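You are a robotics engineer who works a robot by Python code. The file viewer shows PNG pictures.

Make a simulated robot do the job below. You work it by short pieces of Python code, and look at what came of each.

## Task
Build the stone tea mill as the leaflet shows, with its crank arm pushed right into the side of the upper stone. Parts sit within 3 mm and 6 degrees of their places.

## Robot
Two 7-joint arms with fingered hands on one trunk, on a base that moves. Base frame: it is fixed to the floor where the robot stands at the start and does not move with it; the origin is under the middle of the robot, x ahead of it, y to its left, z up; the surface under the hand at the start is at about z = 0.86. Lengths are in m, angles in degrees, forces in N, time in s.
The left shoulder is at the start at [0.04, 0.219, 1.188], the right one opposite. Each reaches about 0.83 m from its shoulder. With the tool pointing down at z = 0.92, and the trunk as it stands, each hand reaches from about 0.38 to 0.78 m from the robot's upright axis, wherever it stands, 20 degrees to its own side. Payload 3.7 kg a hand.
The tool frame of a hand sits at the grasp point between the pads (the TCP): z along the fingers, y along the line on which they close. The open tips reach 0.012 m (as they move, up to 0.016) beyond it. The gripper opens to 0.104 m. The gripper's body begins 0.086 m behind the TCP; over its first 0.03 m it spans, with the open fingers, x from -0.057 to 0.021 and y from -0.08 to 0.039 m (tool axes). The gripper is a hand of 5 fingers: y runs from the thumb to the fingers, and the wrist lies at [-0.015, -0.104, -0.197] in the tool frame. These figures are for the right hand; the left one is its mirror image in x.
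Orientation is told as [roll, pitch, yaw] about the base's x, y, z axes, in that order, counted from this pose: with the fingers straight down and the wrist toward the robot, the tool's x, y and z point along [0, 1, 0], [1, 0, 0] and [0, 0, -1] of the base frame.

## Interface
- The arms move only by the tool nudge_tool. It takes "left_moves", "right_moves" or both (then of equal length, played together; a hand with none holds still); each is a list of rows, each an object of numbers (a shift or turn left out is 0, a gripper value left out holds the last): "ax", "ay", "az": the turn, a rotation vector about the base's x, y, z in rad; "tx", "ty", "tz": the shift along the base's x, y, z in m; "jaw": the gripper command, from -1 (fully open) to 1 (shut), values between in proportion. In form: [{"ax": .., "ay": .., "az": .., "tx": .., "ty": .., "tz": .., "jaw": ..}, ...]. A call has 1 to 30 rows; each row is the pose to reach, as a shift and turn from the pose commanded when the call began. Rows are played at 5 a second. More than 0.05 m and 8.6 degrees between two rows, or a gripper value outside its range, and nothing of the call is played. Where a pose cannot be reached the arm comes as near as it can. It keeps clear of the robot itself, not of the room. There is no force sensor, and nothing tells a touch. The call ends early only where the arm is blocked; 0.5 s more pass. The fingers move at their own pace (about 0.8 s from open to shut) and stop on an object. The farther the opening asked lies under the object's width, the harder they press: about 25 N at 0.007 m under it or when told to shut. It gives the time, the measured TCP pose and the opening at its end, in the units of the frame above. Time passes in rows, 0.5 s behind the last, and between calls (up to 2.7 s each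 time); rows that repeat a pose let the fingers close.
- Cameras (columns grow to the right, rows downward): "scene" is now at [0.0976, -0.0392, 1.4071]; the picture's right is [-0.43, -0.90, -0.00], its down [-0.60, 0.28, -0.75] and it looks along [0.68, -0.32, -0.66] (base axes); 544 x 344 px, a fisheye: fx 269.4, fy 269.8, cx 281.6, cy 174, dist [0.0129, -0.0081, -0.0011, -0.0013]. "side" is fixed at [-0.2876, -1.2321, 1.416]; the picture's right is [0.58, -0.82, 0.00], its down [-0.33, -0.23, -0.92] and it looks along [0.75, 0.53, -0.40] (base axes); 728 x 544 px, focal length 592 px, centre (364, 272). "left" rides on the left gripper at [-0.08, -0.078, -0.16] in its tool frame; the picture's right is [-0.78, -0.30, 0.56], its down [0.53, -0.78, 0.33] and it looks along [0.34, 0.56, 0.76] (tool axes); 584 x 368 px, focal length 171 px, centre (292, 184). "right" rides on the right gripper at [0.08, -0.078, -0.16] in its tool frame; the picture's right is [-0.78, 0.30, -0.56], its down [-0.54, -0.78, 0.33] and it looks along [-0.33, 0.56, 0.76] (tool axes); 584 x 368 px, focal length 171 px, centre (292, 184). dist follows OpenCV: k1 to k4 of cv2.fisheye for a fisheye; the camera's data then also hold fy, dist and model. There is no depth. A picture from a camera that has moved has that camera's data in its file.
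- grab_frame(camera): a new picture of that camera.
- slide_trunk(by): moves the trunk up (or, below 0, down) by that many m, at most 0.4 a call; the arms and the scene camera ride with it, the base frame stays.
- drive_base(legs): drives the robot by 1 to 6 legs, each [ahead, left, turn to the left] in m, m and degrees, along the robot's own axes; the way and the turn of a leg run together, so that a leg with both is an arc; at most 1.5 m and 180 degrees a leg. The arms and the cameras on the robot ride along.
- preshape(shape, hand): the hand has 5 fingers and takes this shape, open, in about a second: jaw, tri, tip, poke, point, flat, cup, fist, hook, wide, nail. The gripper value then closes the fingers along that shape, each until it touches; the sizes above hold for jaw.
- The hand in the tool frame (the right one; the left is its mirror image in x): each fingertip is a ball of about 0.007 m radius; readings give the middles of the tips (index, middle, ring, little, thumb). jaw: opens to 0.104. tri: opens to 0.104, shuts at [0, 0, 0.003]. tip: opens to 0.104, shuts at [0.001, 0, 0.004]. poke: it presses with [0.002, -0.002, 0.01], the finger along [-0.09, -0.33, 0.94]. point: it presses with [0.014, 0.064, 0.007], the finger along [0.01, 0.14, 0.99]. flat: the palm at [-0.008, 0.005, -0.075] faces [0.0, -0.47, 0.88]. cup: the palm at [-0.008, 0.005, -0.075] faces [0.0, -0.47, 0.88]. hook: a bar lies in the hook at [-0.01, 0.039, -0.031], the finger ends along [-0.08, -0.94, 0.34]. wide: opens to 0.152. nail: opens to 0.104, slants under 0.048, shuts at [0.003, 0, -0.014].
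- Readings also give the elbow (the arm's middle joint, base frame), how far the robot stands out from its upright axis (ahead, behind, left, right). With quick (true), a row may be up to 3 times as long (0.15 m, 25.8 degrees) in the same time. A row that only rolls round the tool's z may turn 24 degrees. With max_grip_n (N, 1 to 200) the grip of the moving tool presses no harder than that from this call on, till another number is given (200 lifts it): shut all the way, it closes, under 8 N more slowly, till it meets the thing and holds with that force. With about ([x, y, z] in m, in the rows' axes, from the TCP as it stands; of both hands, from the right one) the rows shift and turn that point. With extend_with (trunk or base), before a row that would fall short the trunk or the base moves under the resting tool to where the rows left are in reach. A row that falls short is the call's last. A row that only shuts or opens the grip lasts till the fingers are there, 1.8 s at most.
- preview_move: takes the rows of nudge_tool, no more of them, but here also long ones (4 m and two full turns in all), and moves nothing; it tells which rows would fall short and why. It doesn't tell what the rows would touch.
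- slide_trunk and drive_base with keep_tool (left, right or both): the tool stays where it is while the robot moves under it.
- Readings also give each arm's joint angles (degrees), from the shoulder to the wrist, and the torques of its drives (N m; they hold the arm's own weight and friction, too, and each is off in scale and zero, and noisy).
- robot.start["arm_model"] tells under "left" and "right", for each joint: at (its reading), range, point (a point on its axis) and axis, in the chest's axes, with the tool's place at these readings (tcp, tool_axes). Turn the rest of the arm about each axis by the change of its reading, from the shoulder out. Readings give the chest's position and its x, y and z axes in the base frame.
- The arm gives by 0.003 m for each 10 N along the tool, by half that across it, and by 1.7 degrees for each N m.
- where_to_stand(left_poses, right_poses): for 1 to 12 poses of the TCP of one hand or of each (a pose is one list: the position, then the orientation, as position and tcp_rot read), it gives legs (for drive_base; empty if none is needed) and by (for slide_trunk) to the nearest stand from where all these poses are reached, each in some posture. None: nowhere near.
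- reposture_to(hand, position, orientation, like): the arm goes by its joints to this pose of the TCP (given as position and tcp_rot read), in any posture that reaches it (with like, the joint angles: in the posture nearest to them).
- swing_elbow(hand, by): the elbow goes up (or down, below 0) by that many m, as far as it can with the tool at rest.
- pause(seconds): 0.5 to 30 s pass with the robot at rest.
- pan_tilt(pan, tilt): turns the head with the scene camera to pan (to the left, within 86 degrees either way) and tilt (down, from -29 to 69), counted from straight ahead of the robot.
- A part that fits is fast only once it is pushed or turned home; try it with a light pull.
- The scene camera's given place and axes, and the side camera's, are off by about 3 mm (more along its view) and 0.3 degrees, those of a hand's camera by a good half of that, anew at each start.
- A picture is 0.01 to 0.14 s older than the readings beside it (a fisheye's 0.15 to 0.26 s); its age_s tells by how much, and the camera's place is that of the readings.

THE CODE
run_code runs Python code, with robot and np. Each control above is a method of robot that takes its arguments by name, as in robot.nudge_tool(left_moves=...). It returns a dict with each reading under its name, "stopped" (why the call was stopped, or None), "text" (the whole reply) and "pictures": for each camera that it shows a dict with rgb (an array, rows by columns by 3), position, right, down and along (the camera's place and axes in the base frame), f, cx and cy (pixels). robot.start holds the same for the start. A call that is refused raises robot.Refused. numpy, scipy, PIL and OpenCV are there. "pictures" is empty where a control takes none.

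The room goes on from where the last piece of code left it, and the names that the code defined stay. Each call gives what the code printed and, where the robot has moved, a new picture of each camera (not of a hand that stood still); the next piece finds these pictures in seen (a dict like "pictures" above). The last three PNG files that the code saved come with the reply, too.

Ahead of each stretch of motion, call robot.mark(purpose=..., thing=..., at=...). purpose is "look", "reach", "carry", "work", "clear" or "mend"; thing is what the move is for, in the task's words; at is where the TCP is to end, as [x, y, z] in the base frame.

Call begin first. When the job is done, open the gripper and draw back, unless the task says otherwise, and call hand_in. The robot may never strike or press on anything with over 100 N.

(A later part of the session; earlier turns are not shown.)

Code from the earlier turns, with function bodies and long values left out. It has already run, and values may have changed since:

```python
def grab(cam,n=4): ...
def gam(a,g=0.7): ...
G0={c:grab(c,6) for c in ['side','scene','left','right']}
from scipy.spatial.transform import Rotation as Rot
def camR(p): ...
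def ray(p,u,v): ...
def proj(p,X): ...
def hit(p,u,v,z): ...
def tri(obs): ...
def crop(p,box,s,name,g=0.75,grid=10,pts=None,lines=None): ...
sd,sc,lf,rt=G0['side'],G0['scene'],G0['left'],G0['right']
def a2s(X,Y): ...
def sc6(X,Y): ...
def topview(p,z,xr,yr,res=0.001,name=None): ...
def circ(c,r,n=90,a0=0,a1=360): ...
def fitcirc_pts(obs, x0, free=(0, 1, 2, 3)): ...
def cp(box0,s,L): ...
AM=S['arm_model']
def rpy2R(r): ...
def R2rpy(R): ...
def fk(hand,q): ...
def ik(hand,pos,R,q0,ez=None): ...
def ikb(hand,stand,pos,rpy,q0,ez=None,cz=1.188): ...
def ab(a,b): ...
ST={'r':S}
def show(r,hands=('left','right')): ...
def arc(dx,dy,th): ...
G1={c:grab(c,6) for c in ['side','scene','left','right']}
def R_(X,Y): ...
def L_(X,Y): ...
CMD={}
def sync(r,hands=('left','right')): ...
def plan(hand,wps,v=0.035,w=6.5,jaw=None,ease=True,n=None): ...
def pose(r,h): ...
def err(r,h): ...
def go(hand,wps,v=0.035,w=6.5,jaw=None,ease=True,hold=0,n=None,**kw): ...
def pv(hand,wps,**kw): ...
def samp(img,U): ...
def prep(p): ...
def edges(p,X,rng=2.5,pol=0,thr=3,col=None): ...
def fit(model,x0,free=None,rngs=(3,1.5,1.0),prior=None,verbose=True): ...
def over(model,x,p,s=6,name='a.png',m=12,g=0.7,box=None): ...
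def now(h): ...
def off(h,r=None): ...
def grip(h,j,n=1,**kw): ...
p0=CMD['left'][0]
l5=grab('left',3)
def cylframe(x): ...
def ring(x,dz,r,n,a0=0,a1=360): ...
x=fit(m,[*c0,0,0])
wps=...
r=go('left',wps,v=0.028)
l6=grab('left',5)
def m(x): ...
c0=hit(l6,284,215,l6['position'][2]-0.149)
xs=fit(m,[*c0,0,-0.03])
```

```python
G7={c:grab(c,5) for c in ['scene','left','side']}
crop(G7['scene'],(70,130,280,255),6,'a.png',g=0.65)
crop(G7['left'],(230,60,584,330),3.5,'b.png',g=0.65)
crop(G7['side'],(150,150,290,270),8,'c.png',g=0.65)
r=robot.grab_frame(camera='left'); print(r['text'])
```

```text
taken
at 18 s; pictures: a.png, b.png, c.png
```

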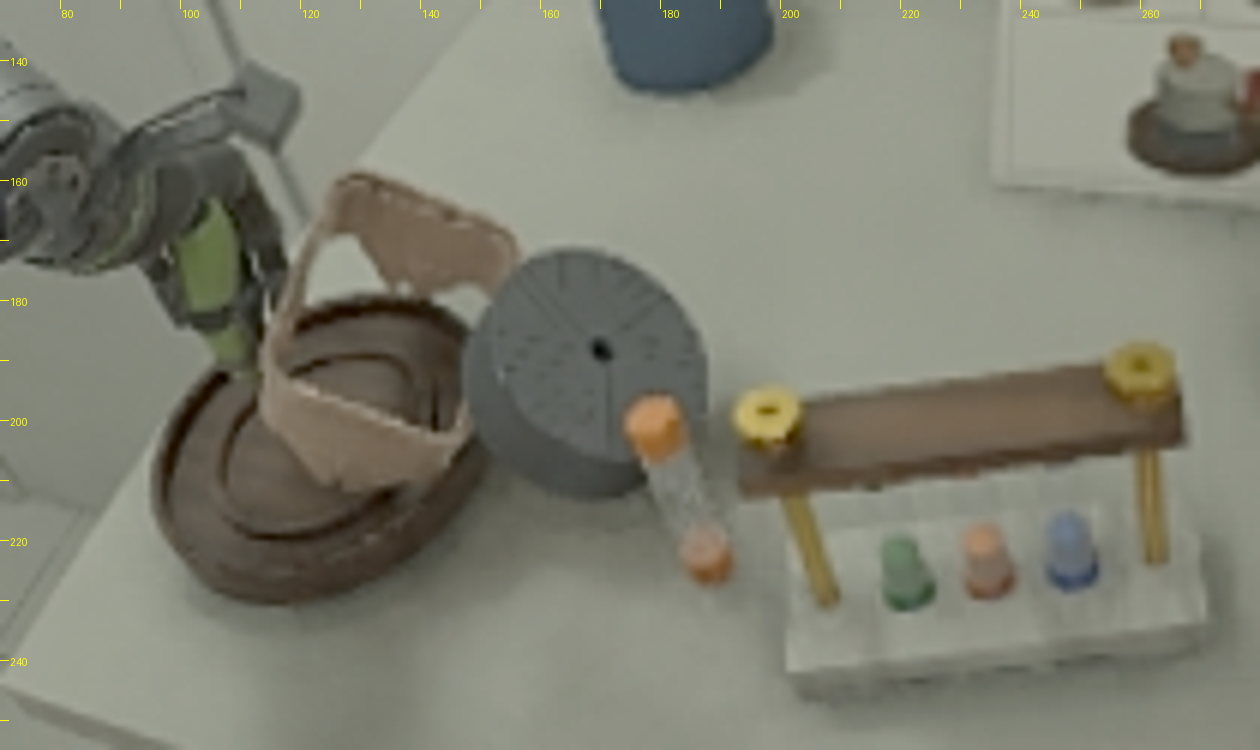

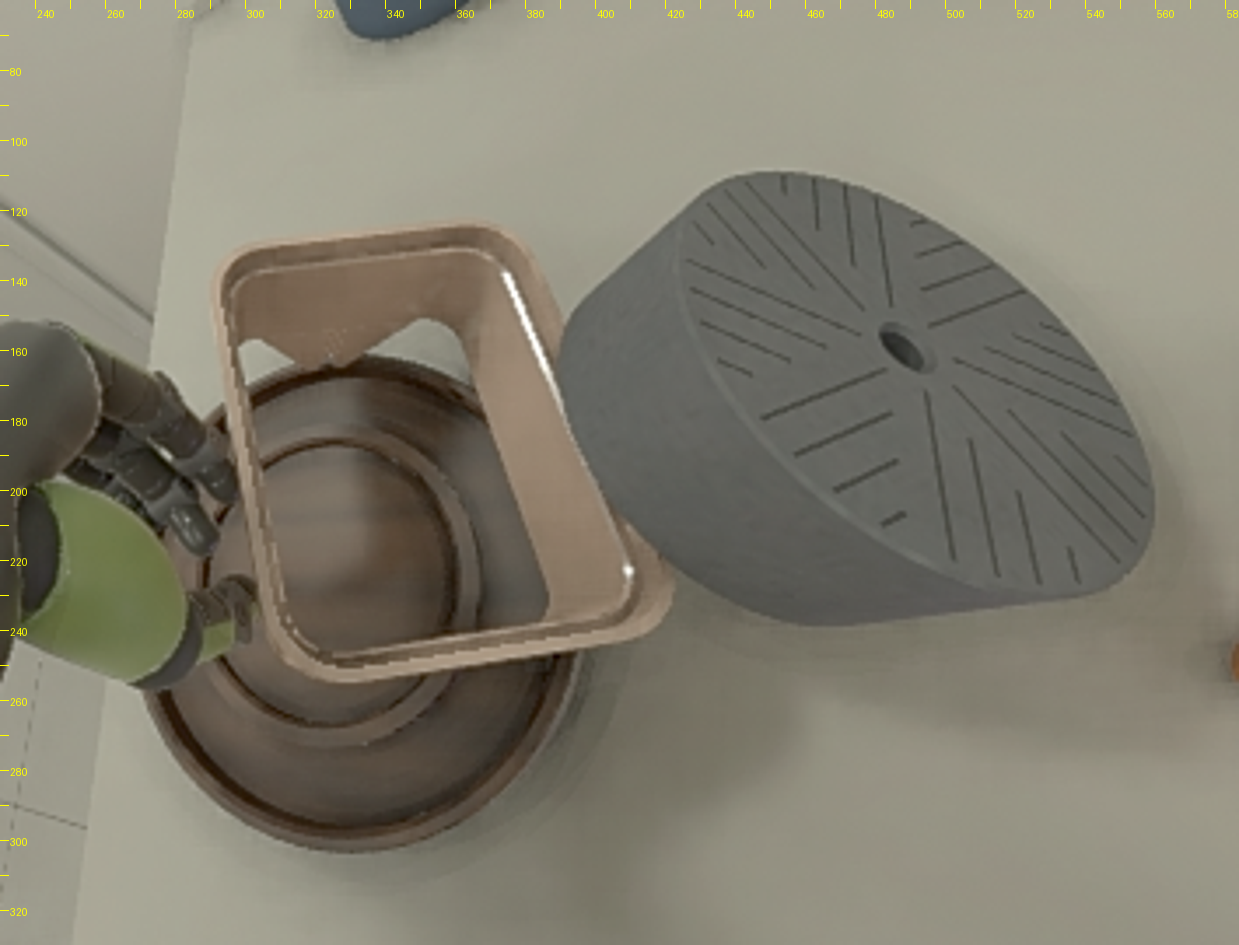

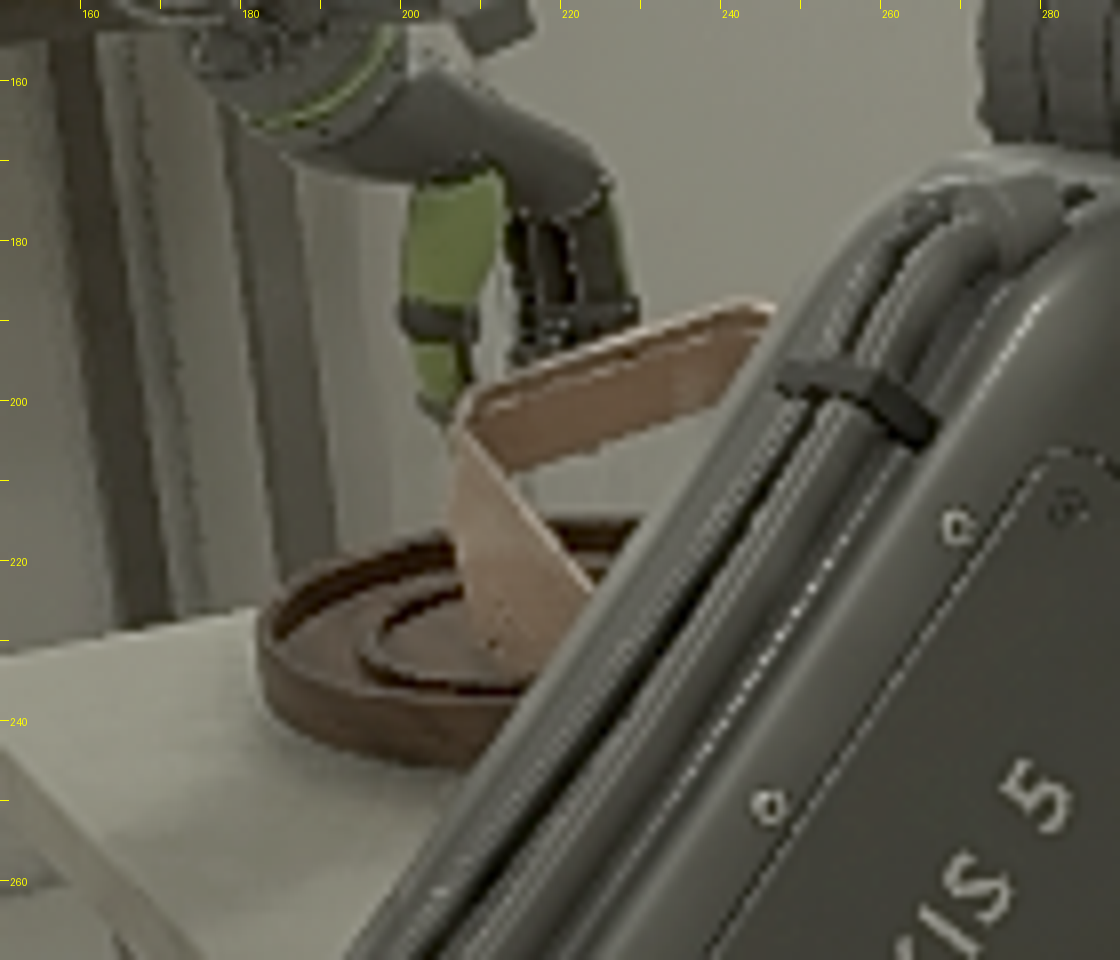

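```python
def axes_pts(hand,q):
    m=AM[hand]; R=np.eye(3); t=np.zeros(3); pts=[]; ax=[]
    for i in range(7):
        p=np.array(m['point'][i]); a=np.array(m['axis'][i]); a=a/np.linalg.norm(a)
        pts.append(R@p+t); ax.append(R@a)
        Ri=Rot.from_rotvec(a*np.radians(q[i]-m['at'][i])).as_matrix()
        t=R@(p-Ri@p)+t; R=R@Ri
    return np.array(ax),np.array(pts),R@np.array(m['tcp'])+t,R@np.array(m['tool_axes']).T
def gravA(hand,q):
    ax,pts,tcp,Rt=axes_pts(hand,q); up=np.array([0,0,9.81])
    def col(c,n): return np.array([ax[i]@np.cross(c-pts[i],up) if i<n else 0 for i in range(7)])
    return np.stack([col(pts[3],3),col(pts[5],5),col(tcp+Rt@[0,-0.03,-0.09],7)],1)
def Jt(hand,q):
    ax,pts,tcp,Rt=axes_pts(hand,q); return np.array([np.cross(ax[i],tcp-pts[i]) for i in range(7)])
D=[('left',[126.6,9.0,-83.6,108.4,-88.4,96.1,-80.4],[7.42,4.35,3.13,-4.21,-1.11,0.12,-0.07]),
('left',[126.6,8.9,-83.6,108.3,-88.3,96.1,-80.5],[7.39,4.87,3.49,-3.38,-1.06,0.12,-0.03]),
('left',[90.7,35.7,-97.0,76.0,-109.0,52.5,-143.1],[11.87,0.96,4.6,-0.87,-0.54,-0.42,-0.12]),
('left',[83.6,32.5,-98.7,70.8,-113.7,45.5,-141.3],[11.6,1.62,4.39,0.03,-0.67,-0.43,-0.01])]
A=np.concatenate([gravA(h,q) for h,q,t in D]); b=np.concatenate([t for h,q,t in D])
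mm=np.linalg.lstsq(A,b,rcond=None)[0]; print(mm,(A@mm-b).reshape(-1,7).round(2))
def force(hand,q,tq,head=-21.3,mm_=None):
    res=np.array(tq)-gravA(hand,q)@(mm if mm_ is None else mm_)
    w=np.array([1/0.8,1/0.8,1/0.5,1/0.5,1/0.2,1/0.2,1/0.2])
    F=-np.linalg.lstsq(Jt(hand,q)*w[:,None],res*w,rcond=None)[0]
    return (Rot.from_euler('z',head,degrees=True).as_matrix()@F).round(1),(res+Jt(hand,q)@F).round(2)
print('lifted',force('left',[89.2,34.5,-96.8,74.6,-110.3,51.4,-142.7],[16.35,0.6,8.21,-0.8,-1.25,-1.23,0.01]))
r=ST['r']; print('now',force('left',r['left_joint angles'],r['left_joint torques'])); print(r['text'])
s7,l7,d7=G7['scene'],G7['left'],G7['side']
print(s7['position'],l7['position'])
def Ls(X,Y): return (230+X/3.5,60+Y/3.5)
def Ss(X,Y): return (70+X/6,130+Y/6)
def Ds(X,Y): return (150+X/8,150+Y/8)
print('stone hole',tri([(l7,*Ls(907,347)),(s7,*Ss(602,349))]))
print('frame far-left',tri([(l7,*Ls(228,258)),(s7,*Ss(345,176)),(d7,*Ds(755,300))]))
print('frame near-left',tri([(l7,*Ls(298,668)),(s7,*Ss(266,380)),(d7,*Ds(462,415))]))
print('frame near-right',tri([(l7,*Ls(664,622)),(s7,*Ss(461,442))]))
print('frame far-right',tri([(l7,*Ls(508,230)),(s7,*Ss(516,238))]))
print('far gable',tri([(l7,*Ls(330,367)),(s7,*Ss(415,297))]))
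```

```text
[1.1816 0.8816 0.776 ] [[-0.5  -1.98  1.12  1.26  0.53 -0.12  0.14]
 [-0.47 -2.49  0.77  0.43  0.48 -0.12  0.1 ]
 [-0.01 -1.01  0.96  0.62  0.37 -0.09  0.19]
 [ 0.43 -1.49  0.9  -0.03  0.52 -0.07  0.08]]
lifted (array([-3.6,  0.1, -6.3]), array([-0.21, -0.27,  0.09,  0.67, -0.28,  0.06, -0.09]))
now (array([ 4.5,  9. , 10.2]), array([ 0.67, -0.12, -0.05, -0.94,  0.34, -0.03, -0.13]))
time: 18.3
left_position: [0.7173, -0.0407, 0.9463]
left_tcp_rot: [0.0, -0.4, 5.5]
left_finger_gap: 0.018
left_shape: wide
left_fingertips: [[-0.0052, 0.0209, 0.0037], [0.0116, 0.0068, 0.0036], [0.028, 0.0247, 0.0005], [0.0429, 0.012, -0.0117], [0.0045, -0.0174, 0.0021]]
left_joint angles: [86.8, 83.1, -95.3, 92.9, -117.9, 53.3, -132.3]
left_joint torques: [2.75, -4.15, 1.66, 3.3, 2.41, -0.38, 0.08]
left_elbow: [0.3524, 0.0987, 1.1888]
right_position: [0.2074, -0.9346, 1.1044]
right_tcp_rot: [0.0, 0.1, -21.4]
right_finger_gap: 0.1037
right_shape: jaw
right_fingertips: [[0.0067, 0.0587, 0.0033], [-0.0108, 0.0584, 0.0041], [-0.0275, 0.0589, -0.0005], [-0.0426, 0.057, -0.0188], [-0.0001, -0.0587, 0.0019]]
right_joint angles: [-17.6, 70.3, 58.1, 116.3, 80.8, -96.7, 9.3]
right_joint torques: [4.62, 15.55, 5.2, 0.58, -0.14, 0.88, 0.12]
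right_elbow: [-0.1053, -0.8598, 1.0986]
left joints allow a turn about the tool's z of: [20.0, -140.0]
trunk travel left (down, up): [-0.425, 0.046]
robot x, y, heading: [0.0653, -0.3596, -21.3]
stands out: [0.535, 0.324, 0.605, 0.584]
chest position: [0.0671, -0.3639, 1.1925]
chest axes: [[0.9302, -0.367, -0.0001], [0.367, 0.9302, -0.0007], [0.0004, 0.0006, 1.0]]
head pan, tilt: [8.1, 42.0]
[ 0.1675 -0.3888  1.4104] [ 0.6471 -0.1291  1.1062]
stone hole (array([ 0.7001, -0.2092,  0.9264]), array([ 0.04, -0.4 , -0.76,  1.24]))
frame far-left (array([ 0.778 , -0.0888,  0.9916]), array([ 0.28, -0.03, -1.26,  0.51,  0.78, -0.41]))
frame near-left (array([ 0.6717, -0.0652,  0.9716]), array([ 0.03,  0.3 , -0.92, -0.53,  1.2 ,  0.54]))
frame near-right (array([ 0.6632, -0.1392,  0.9194]), array([ 0.38, -0.63, -1.97,  1.3 ]))
frame far-right (array([ 0.7823, -0.1598,  0.931 ]), array([-0.04, -0.59, -0.63,  1.49]))
far gable (array([ 0.8001, -0.0823,  0.8902]), array([ 0.49, -1.22, -2.07,  1.82]))
at 18 s; pictures: none, as the robot has not moved
```

```python
robot.mark(purpose='mend',thing='pink frame knocked onto the tray',at=[0.719,-0.025,0.965])
p0=CMD['left'][0].copy()
r=go('left',[(p0+[0.002,0.016,0.016],None)],v=0.002,ease=False)
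print(force('left',r['left_joint angles'],r['left_joint torques']),r['left_fingertips'])
G8={c:grab(c,4) for c in ['scene','left','side']}
crop(G8['scene'],(70,130,280,255),6,'a.png',g=0.65)
crop(G8['left'],(230,60,584,330),3.5,'b.png',g=0.65)
```

```text
rows 12 err mm/deg [0.  1.  1.9] [-0.02  0.2  -0.1 ]
t 21.8 stopped None base [0.0652, -0.3598, -21.3] chest [0.0674, -0.364, 1.1908]
left [0.719, -0.034, 0.9579] [0.0, 0.2, 4.9] gap 0.0001 q [87.6, 83.9, -94.1, 91.7, -115.0, 54.4, -136.4] el [0.3501, 0.098, 1.1881] tq [5.85, 0.81, 5.16, -0.97, -0.65, -0.33, -0.09]
(array([-2.2, -1.9,  2.5]), array([-0.15, -0.18,  0.08,  0.07, -0.03,  0.01, -0.11])) [[-0.0066, 0.001, 0.0031], [0.0112, 0.0031, 0.0038], [0.0266, 0.0028, 0.0001], [0.0425, 0.0062, -0.012], [0.0013, 0.0073, -0.0024]]
at 22 s; pictures: scene, left, side, a.png, b.png
```

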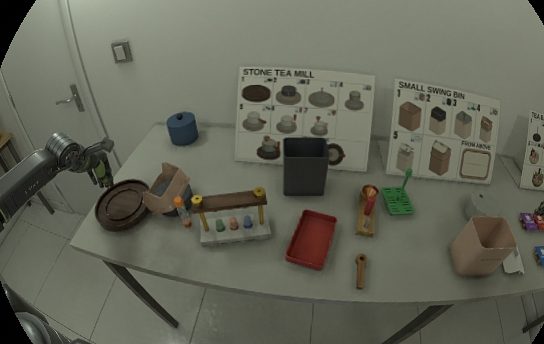

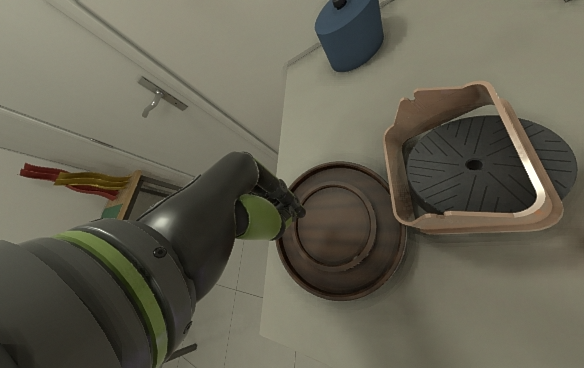

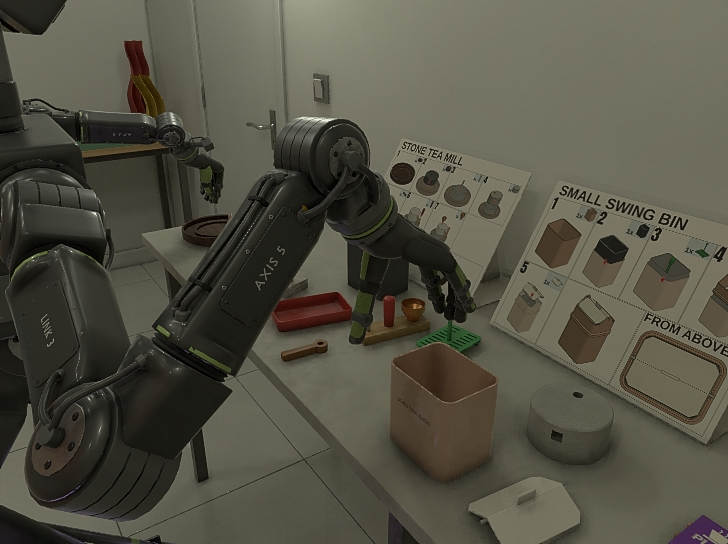

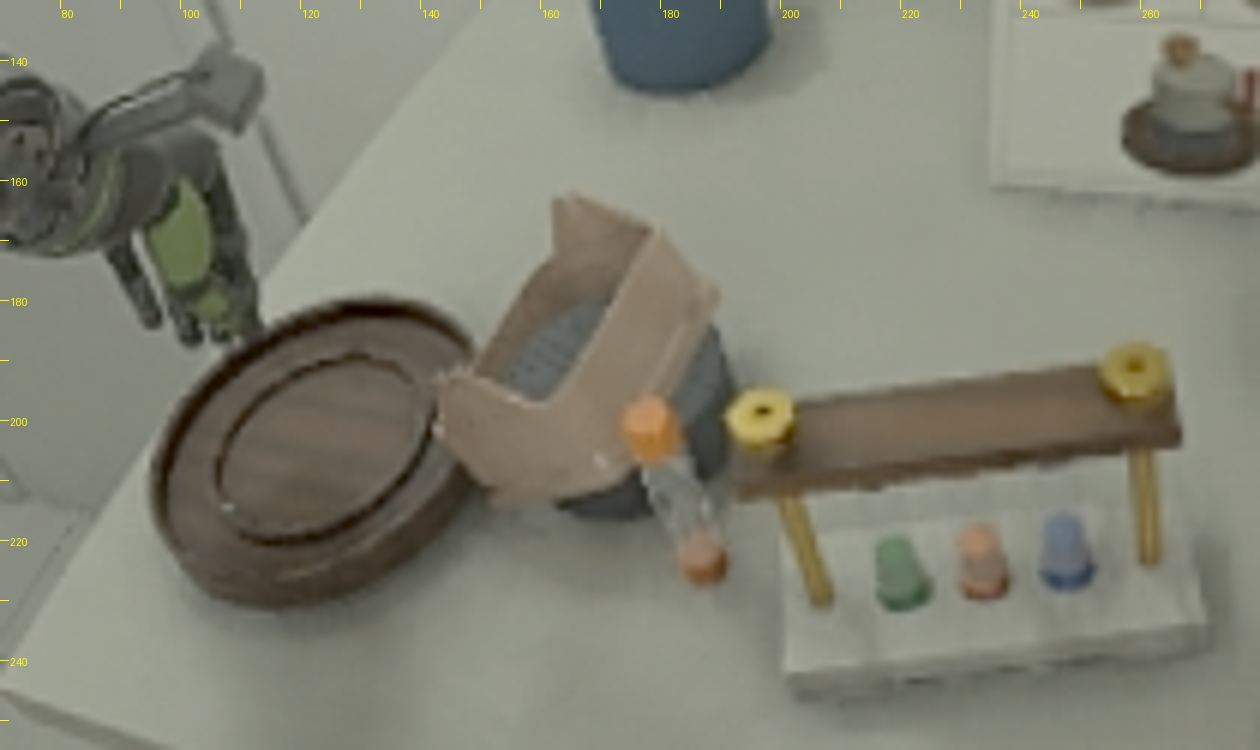

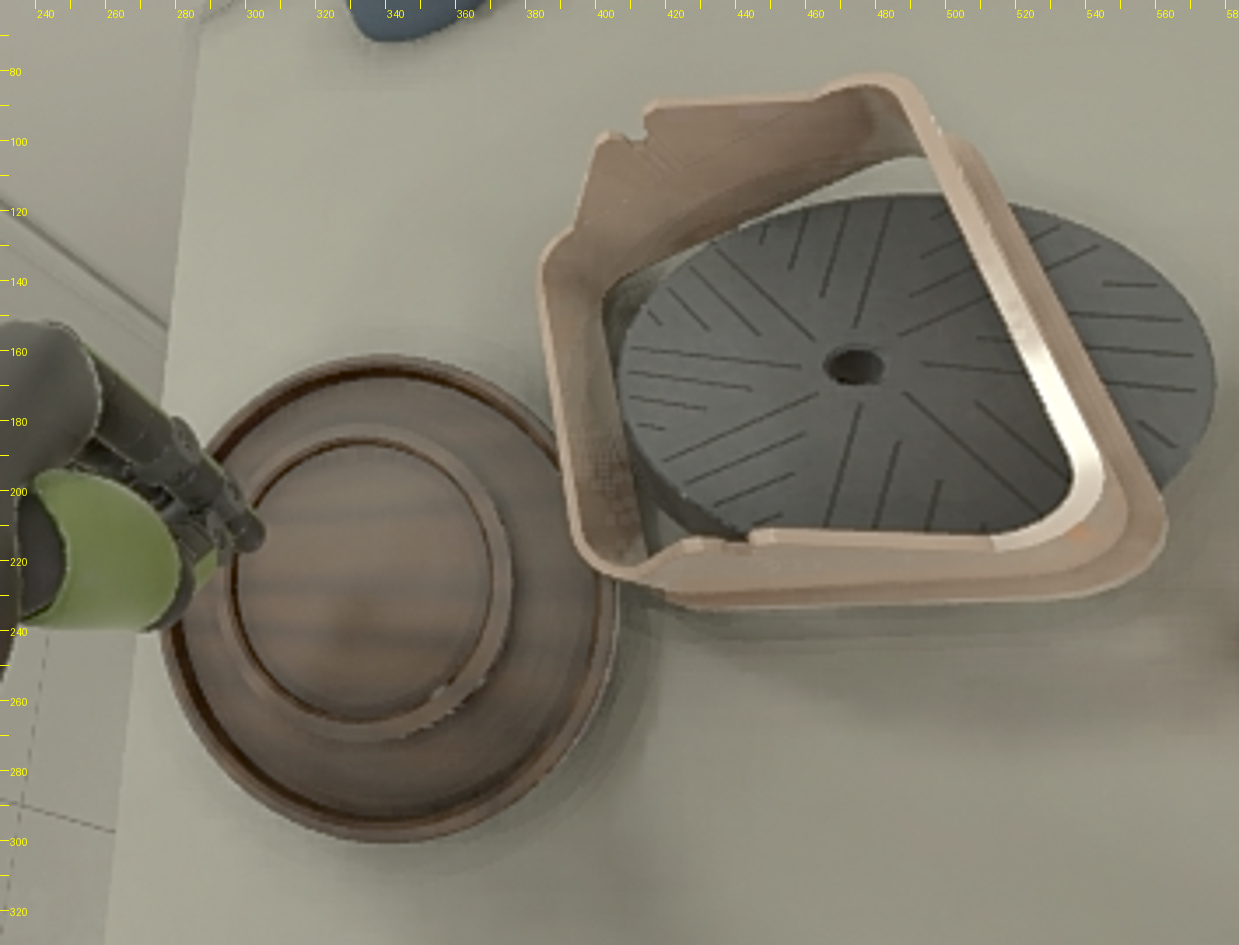

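```python
s8,l8=G8['scene'],G8['left']; s1=G1['scene']
def S1(X,Y): return (80+X/6,140+Y/6)
def Lf(X,Y): return (270+X/5.5,30+Y/5.5)
def Rt_(X,Y): return (80+X/4.5,Y/4.5)
def Sc(X,Y): return (140+X/6,90+Y/6)
print('home far notch',tri([(sd,299.2,215),(sc,*Sc(672,260)),(lf,*Lf(403,286)),(rt,*Rt_(755,235)),(s1,*S1(652,110))]))
print('home near notch',tri([(sc,*Sc(717,388)),(lf,*Lf(480,408)),(rt,*Rt_(630,279)),(s1,*S1(598,282))]))
print('home far-left',tri([(sc,*Sc(600,320)),(lf,*Lf(357,372)),(rt,*Rt_(678,224)),(s1,*S1(578,162))]))
print('home far-right',tri([(sc,*Sc(755,298)),(lf,*Lf(497,287)),(rt,*Rt_(783,332)),(s1,*S1(737,156))]))
print('home near-left',tri([(sc,*Sc(625,443)),(lf,*Lf(408,487)),(rt,*Rt_(566,260)),(s1,*S1(527,316))]))
print('now far notch',tri([(l8,*Ls(632,118)),(s8,*Ss(562,198))]))
print('now near notch',tri([(l8,*Ls(728,540)),(s8,*Ss(448,373))]))
print('now far-right',tri([(l8,*Ls(895,80)),(s8,*Ss(655,232))]))
print('now near-right',tri([(l8,*Ls(1080,515)),(s8,*Ss(548,405))]))
print('now far-left',tri([(l8,*Ls(545,255)),(s8,*Ss(537,270))]))
print('now near-left',tri([(l8,*Ls(595,560)),(s8,*Ss(436,425))]))
print('stone',hit(l8,*Ls(853,367),0.903))
# tray
def m(x): return [(l8,circ([x[0],x[1],x[2]],x[3],60,125,250),{}),(l8,circ([x[0],x[1],x[2]],x[3],40,-45,35),{}),(l8,circ([x[0],x[1],x[2]],x[4],60,135,250),{}),(l8,circ([x[0],x[1],x[5]],x[6],90,120,400),{})]
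print(fitcirc_pts([(l8,[Ls(*u) for u in [(163,640),(230,775),(390,843),(540,780),(614,640),(540,415),(390,354),(250,410)]])],[0.716,-0.04,0.892,0.093],(0,1,3)))
print(fitcirc_pts([(l8,[Ls(*u) for u in [(230,590),(270,680),(360,725),(460,680),(492,580),(450,475),(360,438),(275,475)]])],[0.716,-0.04,0.884,0.055],(0,1,3)))
```

```text
home far notch (array([ 0.7959, -0.2628,  0.942 ]), array([ 0.84,  0.05, -0.04,  0.33,  0.91, -1.15, -0.43,  0.13, -1.82,  0.42]))
home near notch (array([ 0.681 , -0.244 ,  0.9417]), array([ 0.15,  0.1 , -0.34, -0.89,  0.2 ,  0.69, -1.12,  0.36]))
home far-left (array([ 0.8017, -0.2192,  0.9109]), array([-0.58,  0.79,  0.38, -1.26,  1.05, -0.13, -1.08,  1.07]))
home far-right (array([ 0.786 , -0.3044,  0.9101]), array([-0.37,  0.6 , -0.44, -1.62, -0.12, -0.07,  0.04,  1.08]))
home near-left (array([ 0.7024, -0.1999,  0.9068]), array([-0.33,  0.33, -0.1 , -1.71,  0.14,  0.41, -0.92,  0.91]))
now far notch (array([ 0.7855, -0.1916,  0.9504]), array([-0.05, -0.23, -0.17,  0.68]))
now near notch (array([ 0.6712, -0.1476,  0.9539]), array([ 0.19, -0.45, -1.31,  1.15]))
now far-right (array([ 0.7589, -0.2376,  0.9412]), array([-0.05, -0.26, -0.24,  0.86]))
now near-right (array([ 0.6567, -0.1964,  0.9437]), array([-0.01,  0.05,  0.14, -0.17]))
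now far-left (array([ 0.7904, -0.1629,  0.9042]), array([-0.  , -0.49, -0.54,  1.07]))
now near-left (array([ 0.6838, -0.1244,  0.9133]), array([ 0.29, -0.52, -1.34,  0.94]))
stone [ 0.7086 -0.2044  0.903 ]
(array([ 0.7177, -0.0435,  0.892 ,  0.0917]), np.float64(0.6159829516652165))
(array([ 0.7178, -0.0424,  0.884 ,  0.0563]), np.float64(0.507880828514233))
at 22 s; pictures: none, as the robot has not moved
```

```python
robot.mark(purpose='mend',thing='pink frame lying over the lower stone',at=[0.724,-0.180,0.935])
FR=(-23,2,-21); Rf=rpy2R(FR); upf=-Rf[:,2]
gF=np.array([0.724,-0.1803,0.935])
wps=[((0.722,-0.06,0.99),(-6,0,-2)),(gF+0.05*upf,FR)]
x=pv('left',wps,v=0.025,w=5,jaw=-1)
if 'every row is in reach' in x['text']:
    r=go('left',wps,v=0.025,w=5,jaw=-1); print(r['left_fingertips'])
    G9={c:grab(c,3) for c in ['scene','left']}
    p,Rm=pose(r,'left'); tips=np.array(r['left_fingertips'])@Rm.T+p
    crop(G9['left'],(200,110,420,330),5,'a.png',g=0.65,pts=[(0.7855,-0.1916,0.9504),(0.6712,-0.1476,0.9539),(0.7589,-0.2376,0.9412),(0.6567,-0.1964,0.9437),*tips])
```

```text
9 every row is in reach
left fingertips at the last pose, as now bent (base frame): [[0.73, -0.168, 0.982], [0.737, -0.154, 0.974], [0.743, -0.139, 0.972], [0.753, -0.122, 0.976], [0.739, -0.162, 0.983]]
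rows 9 err mm/deg [-0.6  3.1  2.2] [ 0.43 -0.27  0.58]
t 24.6 stopped None base [0.0652, -0.3598, -21.3] chest [0.0688, -0.3631, 1.1954]
left [0.7319, -0.1595, 0.9832] [-22.5, 1.9, -20.4] gap 0.1517 q [48.7, 66.9, -36.2, 76.7, -89.8, 63.8, -172.8] el [0.394, 0.0516, 1.117] tq [8.14, 12.52, 4.23, 1.34, 0.4, -0.43, -0.1]
[[-0.0064, 0.0818, -0.0142], [0.0107, 0.0824, -0.013], [0.0276, 0.0838, -0.0171], [0.0448, 0.0757, -0.035], [-0.0003, -0.0841, -0.0149]]
at 25 s; pictures: scene, left, side, a.png
```

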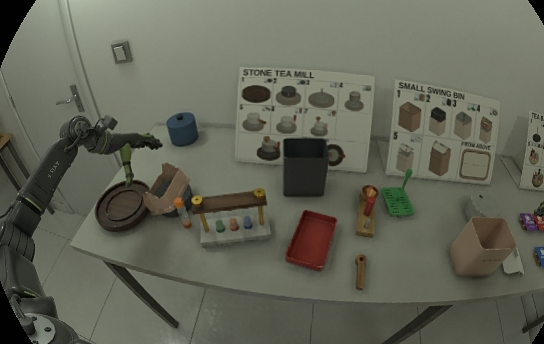

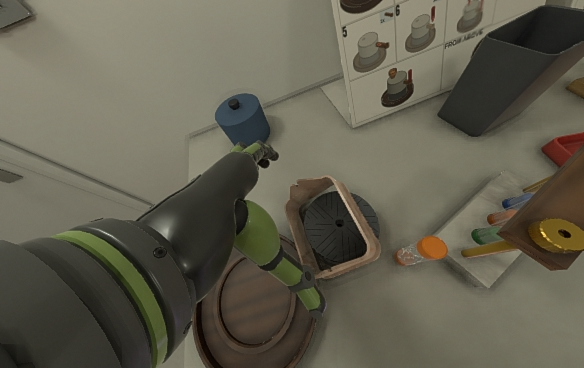

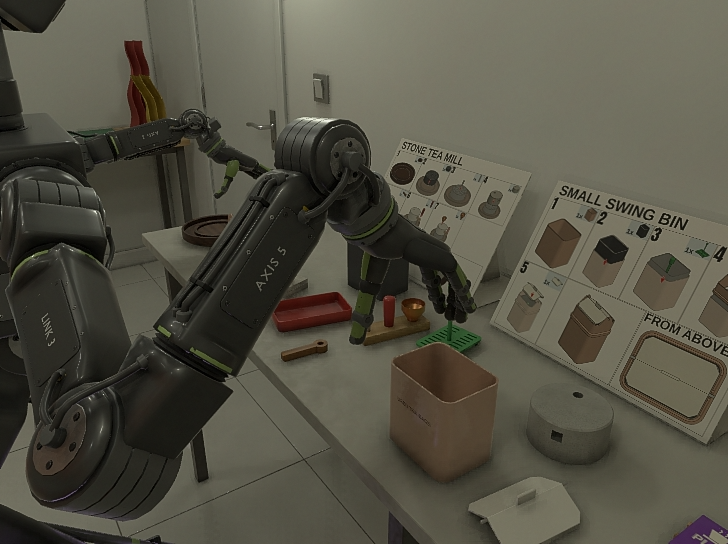

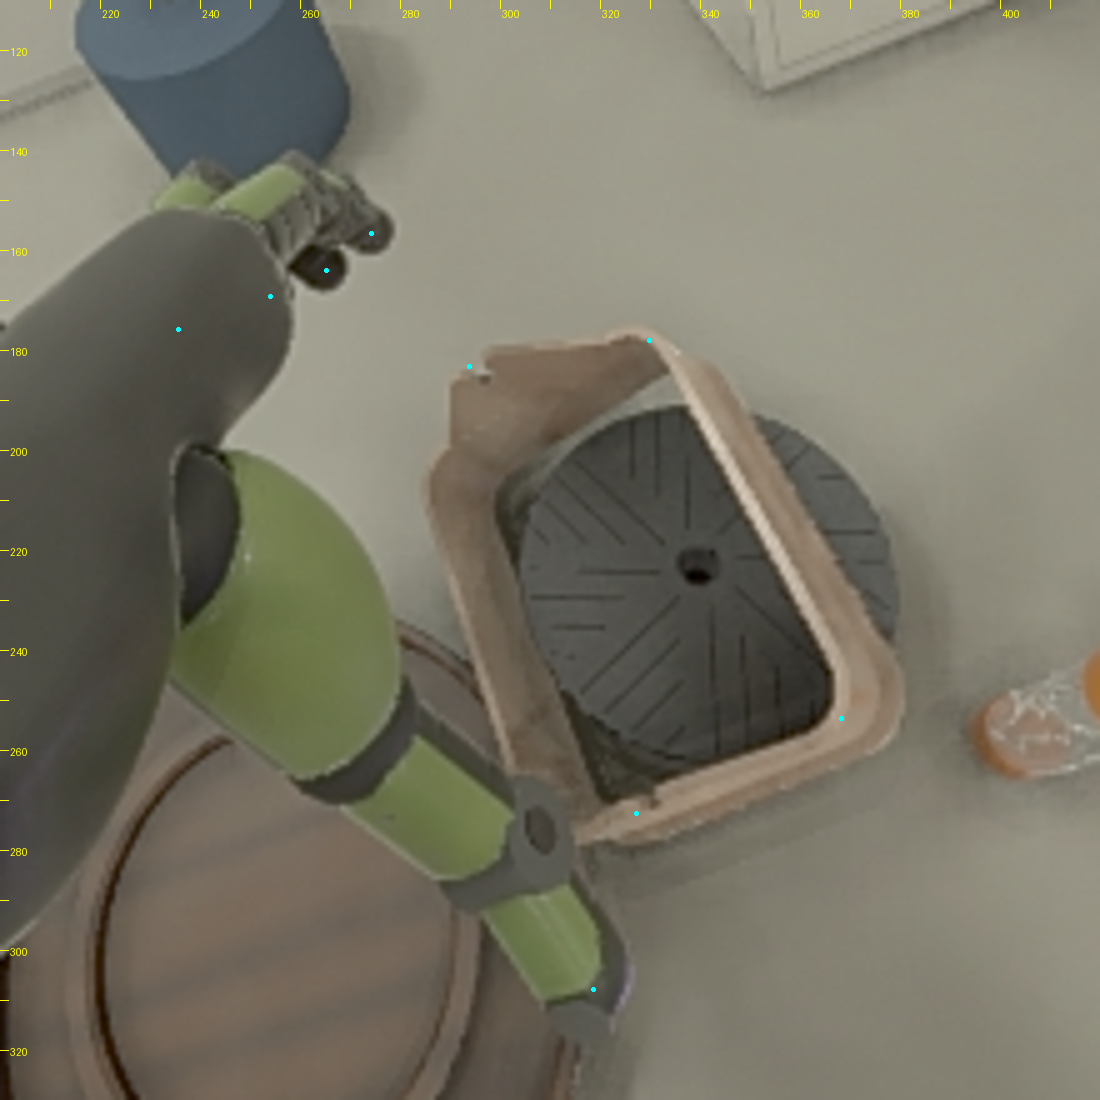

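```python
o=np.array([-0.0006,0.002,0.0015])
wps=[(gF-o,FR)]
x=pv('left',wps,v=0.018)
if 'every row is in reach' in x['text']:
    r=go('left',wps,v=0.018)
    if not r['stopped'] and np.abs(err(r,'left')[0]).max()<6:
        r=grip('left',1.0,max_grip_n=10)
        l10=grab('left',3); crop(l10,(200,110,420,330),5,'a.png',g=0.65)
```

```text
5 every row is in reach
left fingertips at the last pose, as now bent (base frame): [[0.801, -0.206, 0.948], [0.807, -0.192, 0.941], [0.814, -0.176, 0.938], [0.814, -0.152, 0.949], [0.647, -0.143, 0.953]]
rows 5 err mm/deg [-0.5  3.   2.3] [ 0.43 -0.27  0.58]
t 26.1 stopped None base [0.0652, -0.3598, -21.3] chest [0.0689, -0.3632, 1.1954]
left [0.7241, -0.1793, 0.9358] [-22.5, 1.9, -20.4] gap 0.1517 q [43.0, 65.7, -37.8, 79.0, -91.4, 56.8, -171.3] el [0.3927, 0.0512, 1.1022] tq [7.05, 13.33, 4.61, 1.61, 0.15, -0.6, -0.07]
err [-0.9  6.3  4. ] [ 0.47 -0.18  0.48]
t 28.2 stopped None base [0.0652, -0.3598, -21.3] chest [0.0686, -0.3627, 1.1954]
left [0.7237, -0.176, 0.9375] [-22.5, 2.0, -20.5] gap 0.1356 q [43.3, 65.7, -37.7, 78.8, -91.2, 57.2, -171.6] el [0.3927, 0.0512, 1.1022] tq [6.75, 9.91, 3.08, 1.53, 0.76, -0.4, -0.07]
[[-0.0058, 0.0644, -0.0021], [0.0106, 0.0636, 0.0021], [0.0284, 0.0616, -0.0003], [0.0433, 0.0593, -0.021], [0.001, -0.079, -0.0108]]
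at 28 s; pictures: scene, left, side, a.png
```

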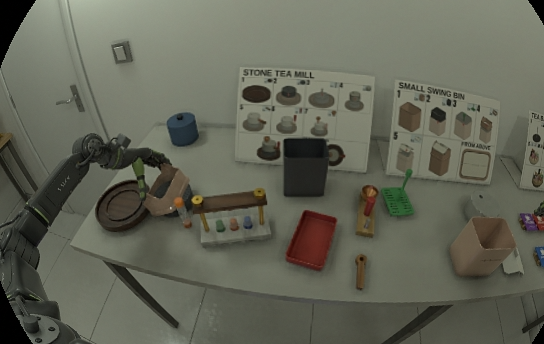

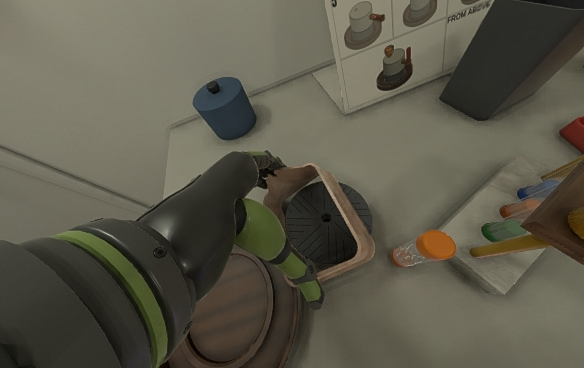

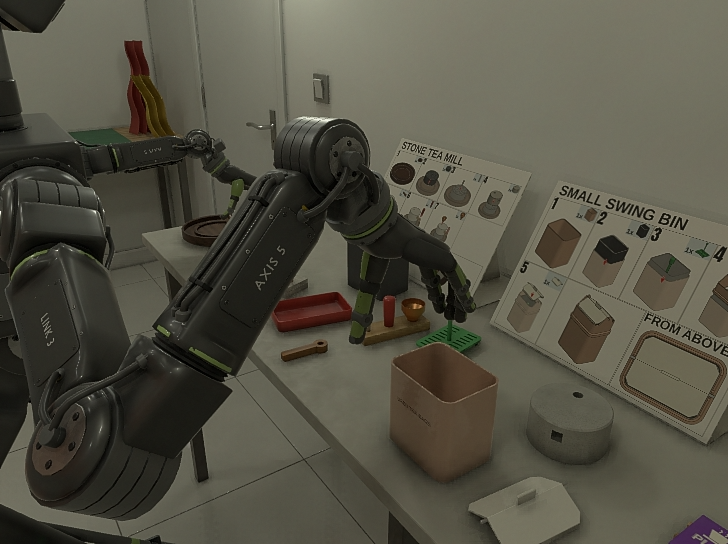

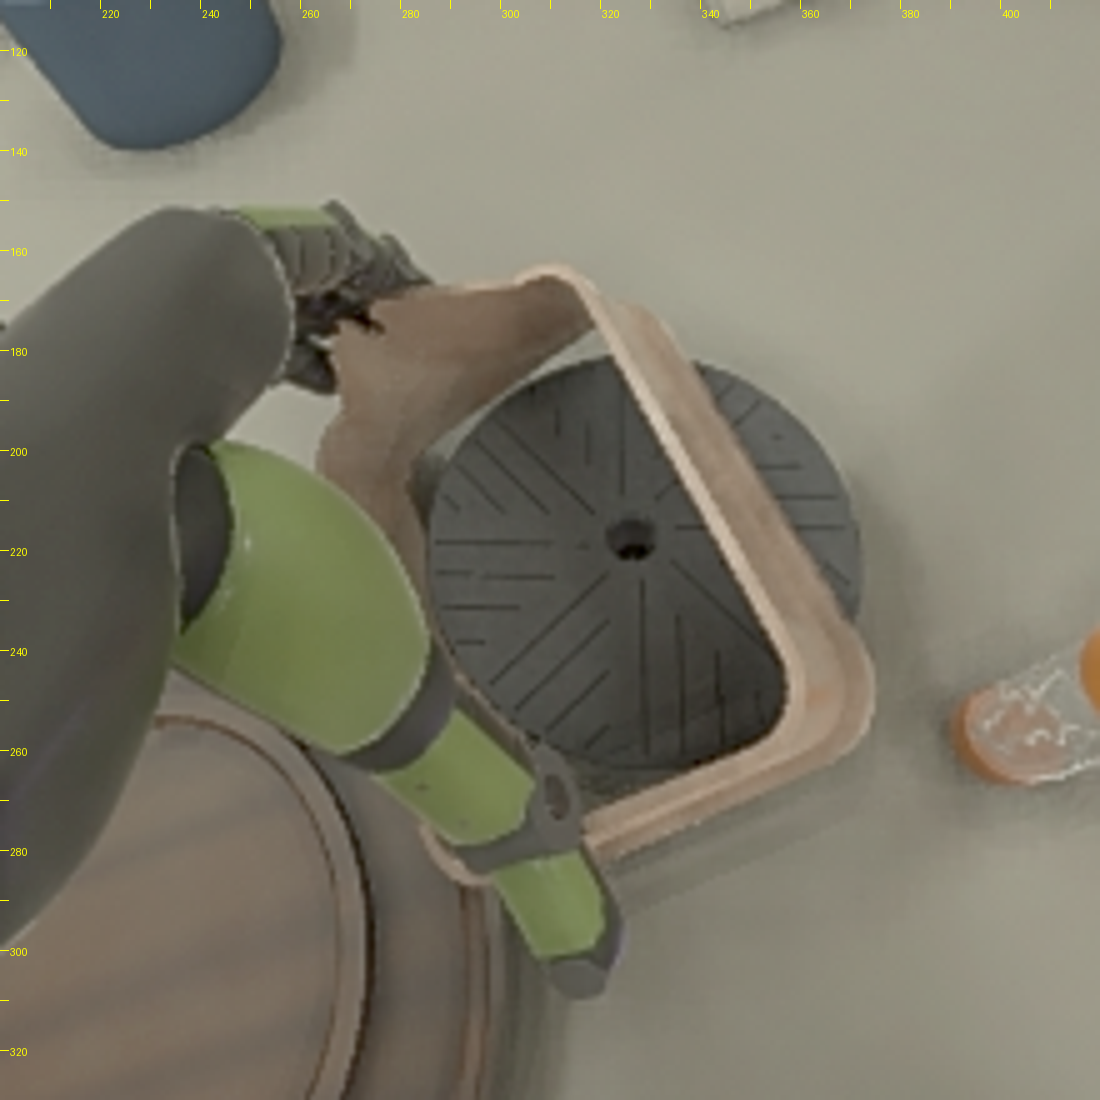

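```python
s10=grab('scene',6); l9=G9['left']
def L9(X,Y): return (200+X/5,110+Y/5)
nn=tri([(l8,*Ls(728,540)),(l9,*L9(633,800))]); fn=tri([(l8,*Ls(632,118)),(l9,*L9(470,365)),(l10,*L9(352,318))]); print(nn,fn)
r=ST['r']; p,Rm=pose(r,'left'); tips=np.array(r['left_fingertips'])@Rm.T+p
print('near notch in tool',Rm.T@(nn[0]-p),'far',Rm.T@(fn[0]-p))
print(force('left',r['left_joint angles'],r['left_joint torques']), force('left',[43.0,65.7,-37.8,79.0,-91.4,56.8,-171.3],[7.05,13.33,4.61,1.61,0.15,-0.6,-0.07]))
crop(s10,(100,125,210,225),11,'a.png',g=0.6,pts=[nn[0],*tips])
crop(l10,(260,220,380,320),10,'b.png',g=0.6,pts=[nn[0],*tips])
crop(G0['side'],(150,130,270,240),10,'c.png',g=0.55)
```

```text
(array([ 0.6734, -0.1497,  0.9393]), array([-0.48, -0.4 ,  1.03,  0.29])) (array([ 0.7796, -0.1885,  0.9565]), array([-0.06,  0.57, -0.15,  2.1 ,  0.23, -2.58]))
near notch in tool [ 0.0066 -0.0564 -0.0025] far [-0.0007  0.056  -0.0224]
(array([ 2.6, -2. ,  0.5]), array([-0.54,  3.63, -1.73,  0.11,  0.54, -0.5 , -0.07])) (array([ 2.6, -6.2, -2.9]), array([-1.52,  4.32, -1.6 ,  1.13,  0.35, -0.6 , -0.01]))
at 28 s; pictures: a.png, b.png, c.png
```

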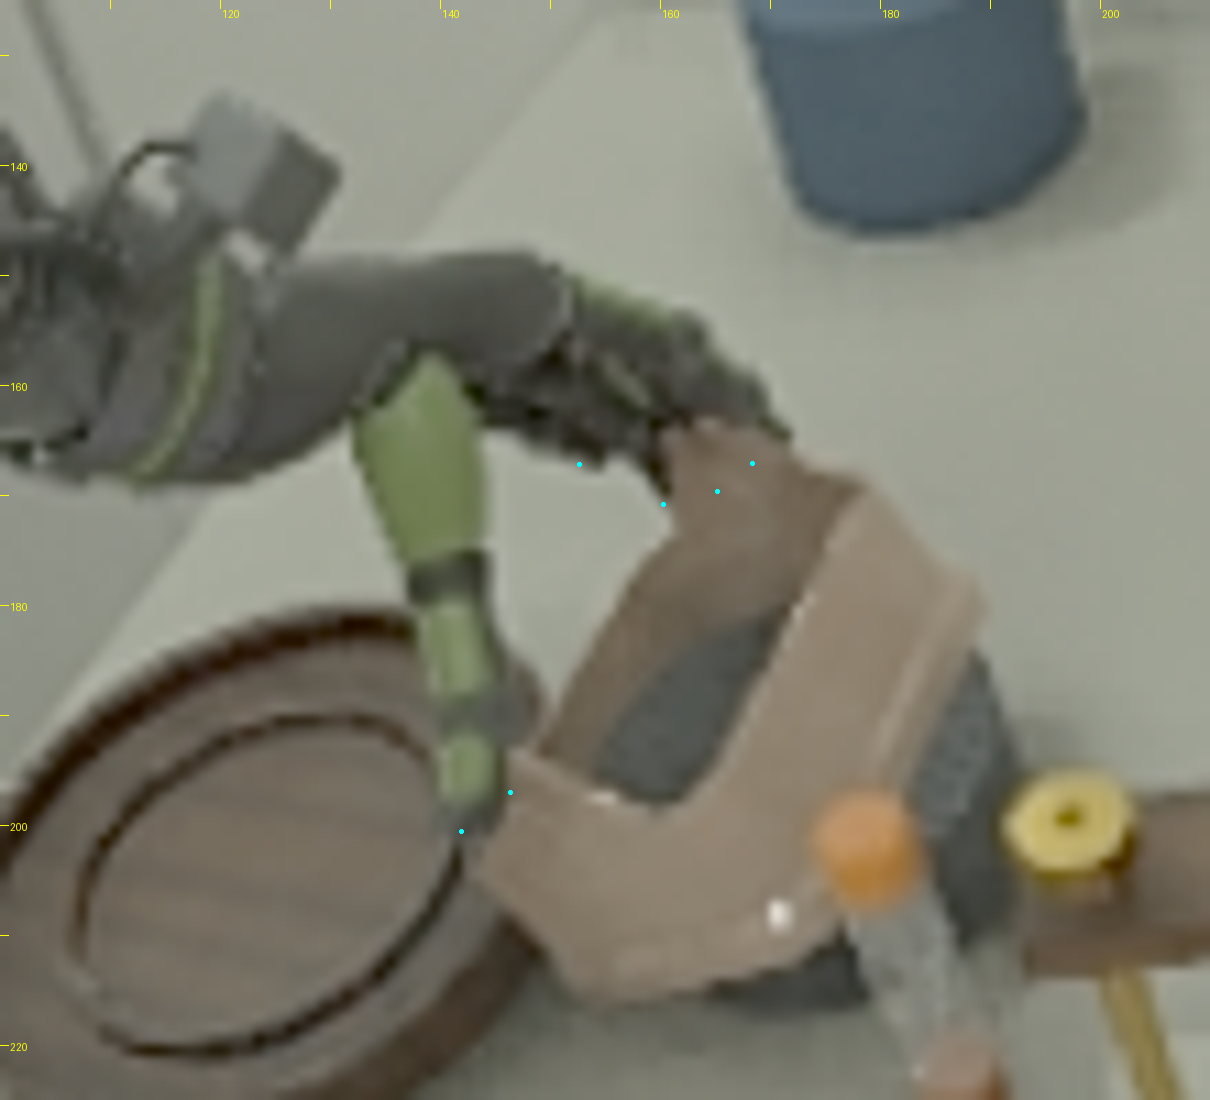

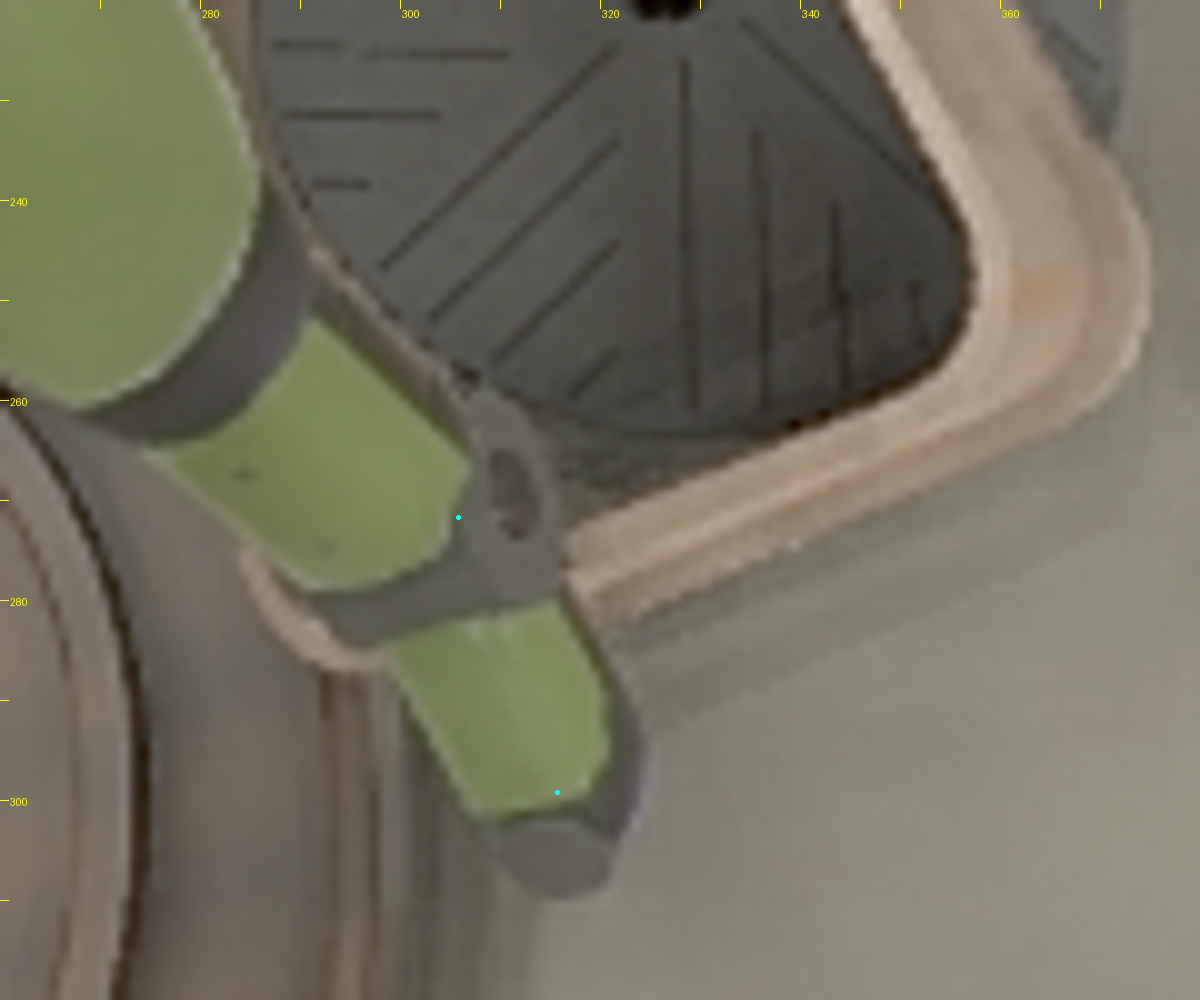

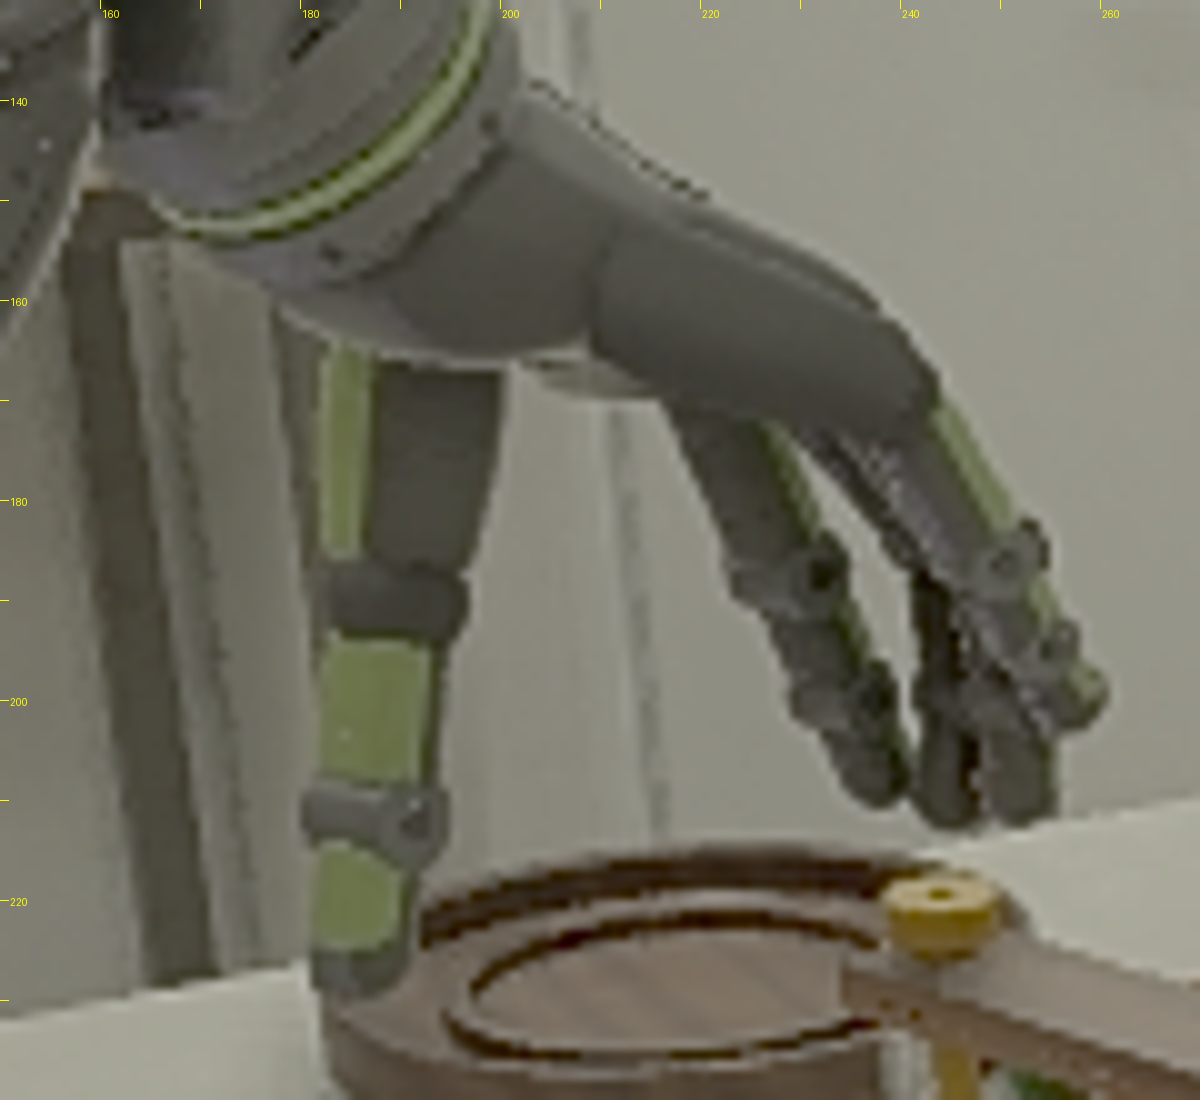

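```python
p0=CMD['left'][0].copy()
r=go('left',[(p0+[0,0.002,0.018],None)],v=0.005,ease=False)
print(r['left_fingertips'])
l11=grab('left',3); crop(l11,(200,110,420,330),5,'a.png',g=0.65)
s11=grab('scene',4); crop(s11,(100,125,210,225),9,'b.png',g=0.6)
```

```text
rows 4 err mm/deg [-2.4  3.3  2.6] [ 0.43 -0.27  0.58]
t 29.5 stopped None base [0.0652, -0.3598, -21.4] chest [0.069, -0.3633, 1.1954]
left [0.7222, -0.177, 0.9541] [-22.5, 1.9, -20.4] gap 0.119 q [44.6, 66.8, -37.3, 80.0, -91.0, 58.9, -170.4] el [0.39, 0.0501, 1.1094] tq [7.46, 13.57, 5.04, 1.24, 0.17, -0.48, -0.14]
[[-0.0064, 0.0595, 0.0011], [0.0109, 0.0582, 0.0028], [0.027, 0.0592, -0.0001], [0.0422, 0.0573, -0.019], [0.0, -0.0683, -0.004]]
at 30 s; pictures: scene, left, side, a.png, b.png
```

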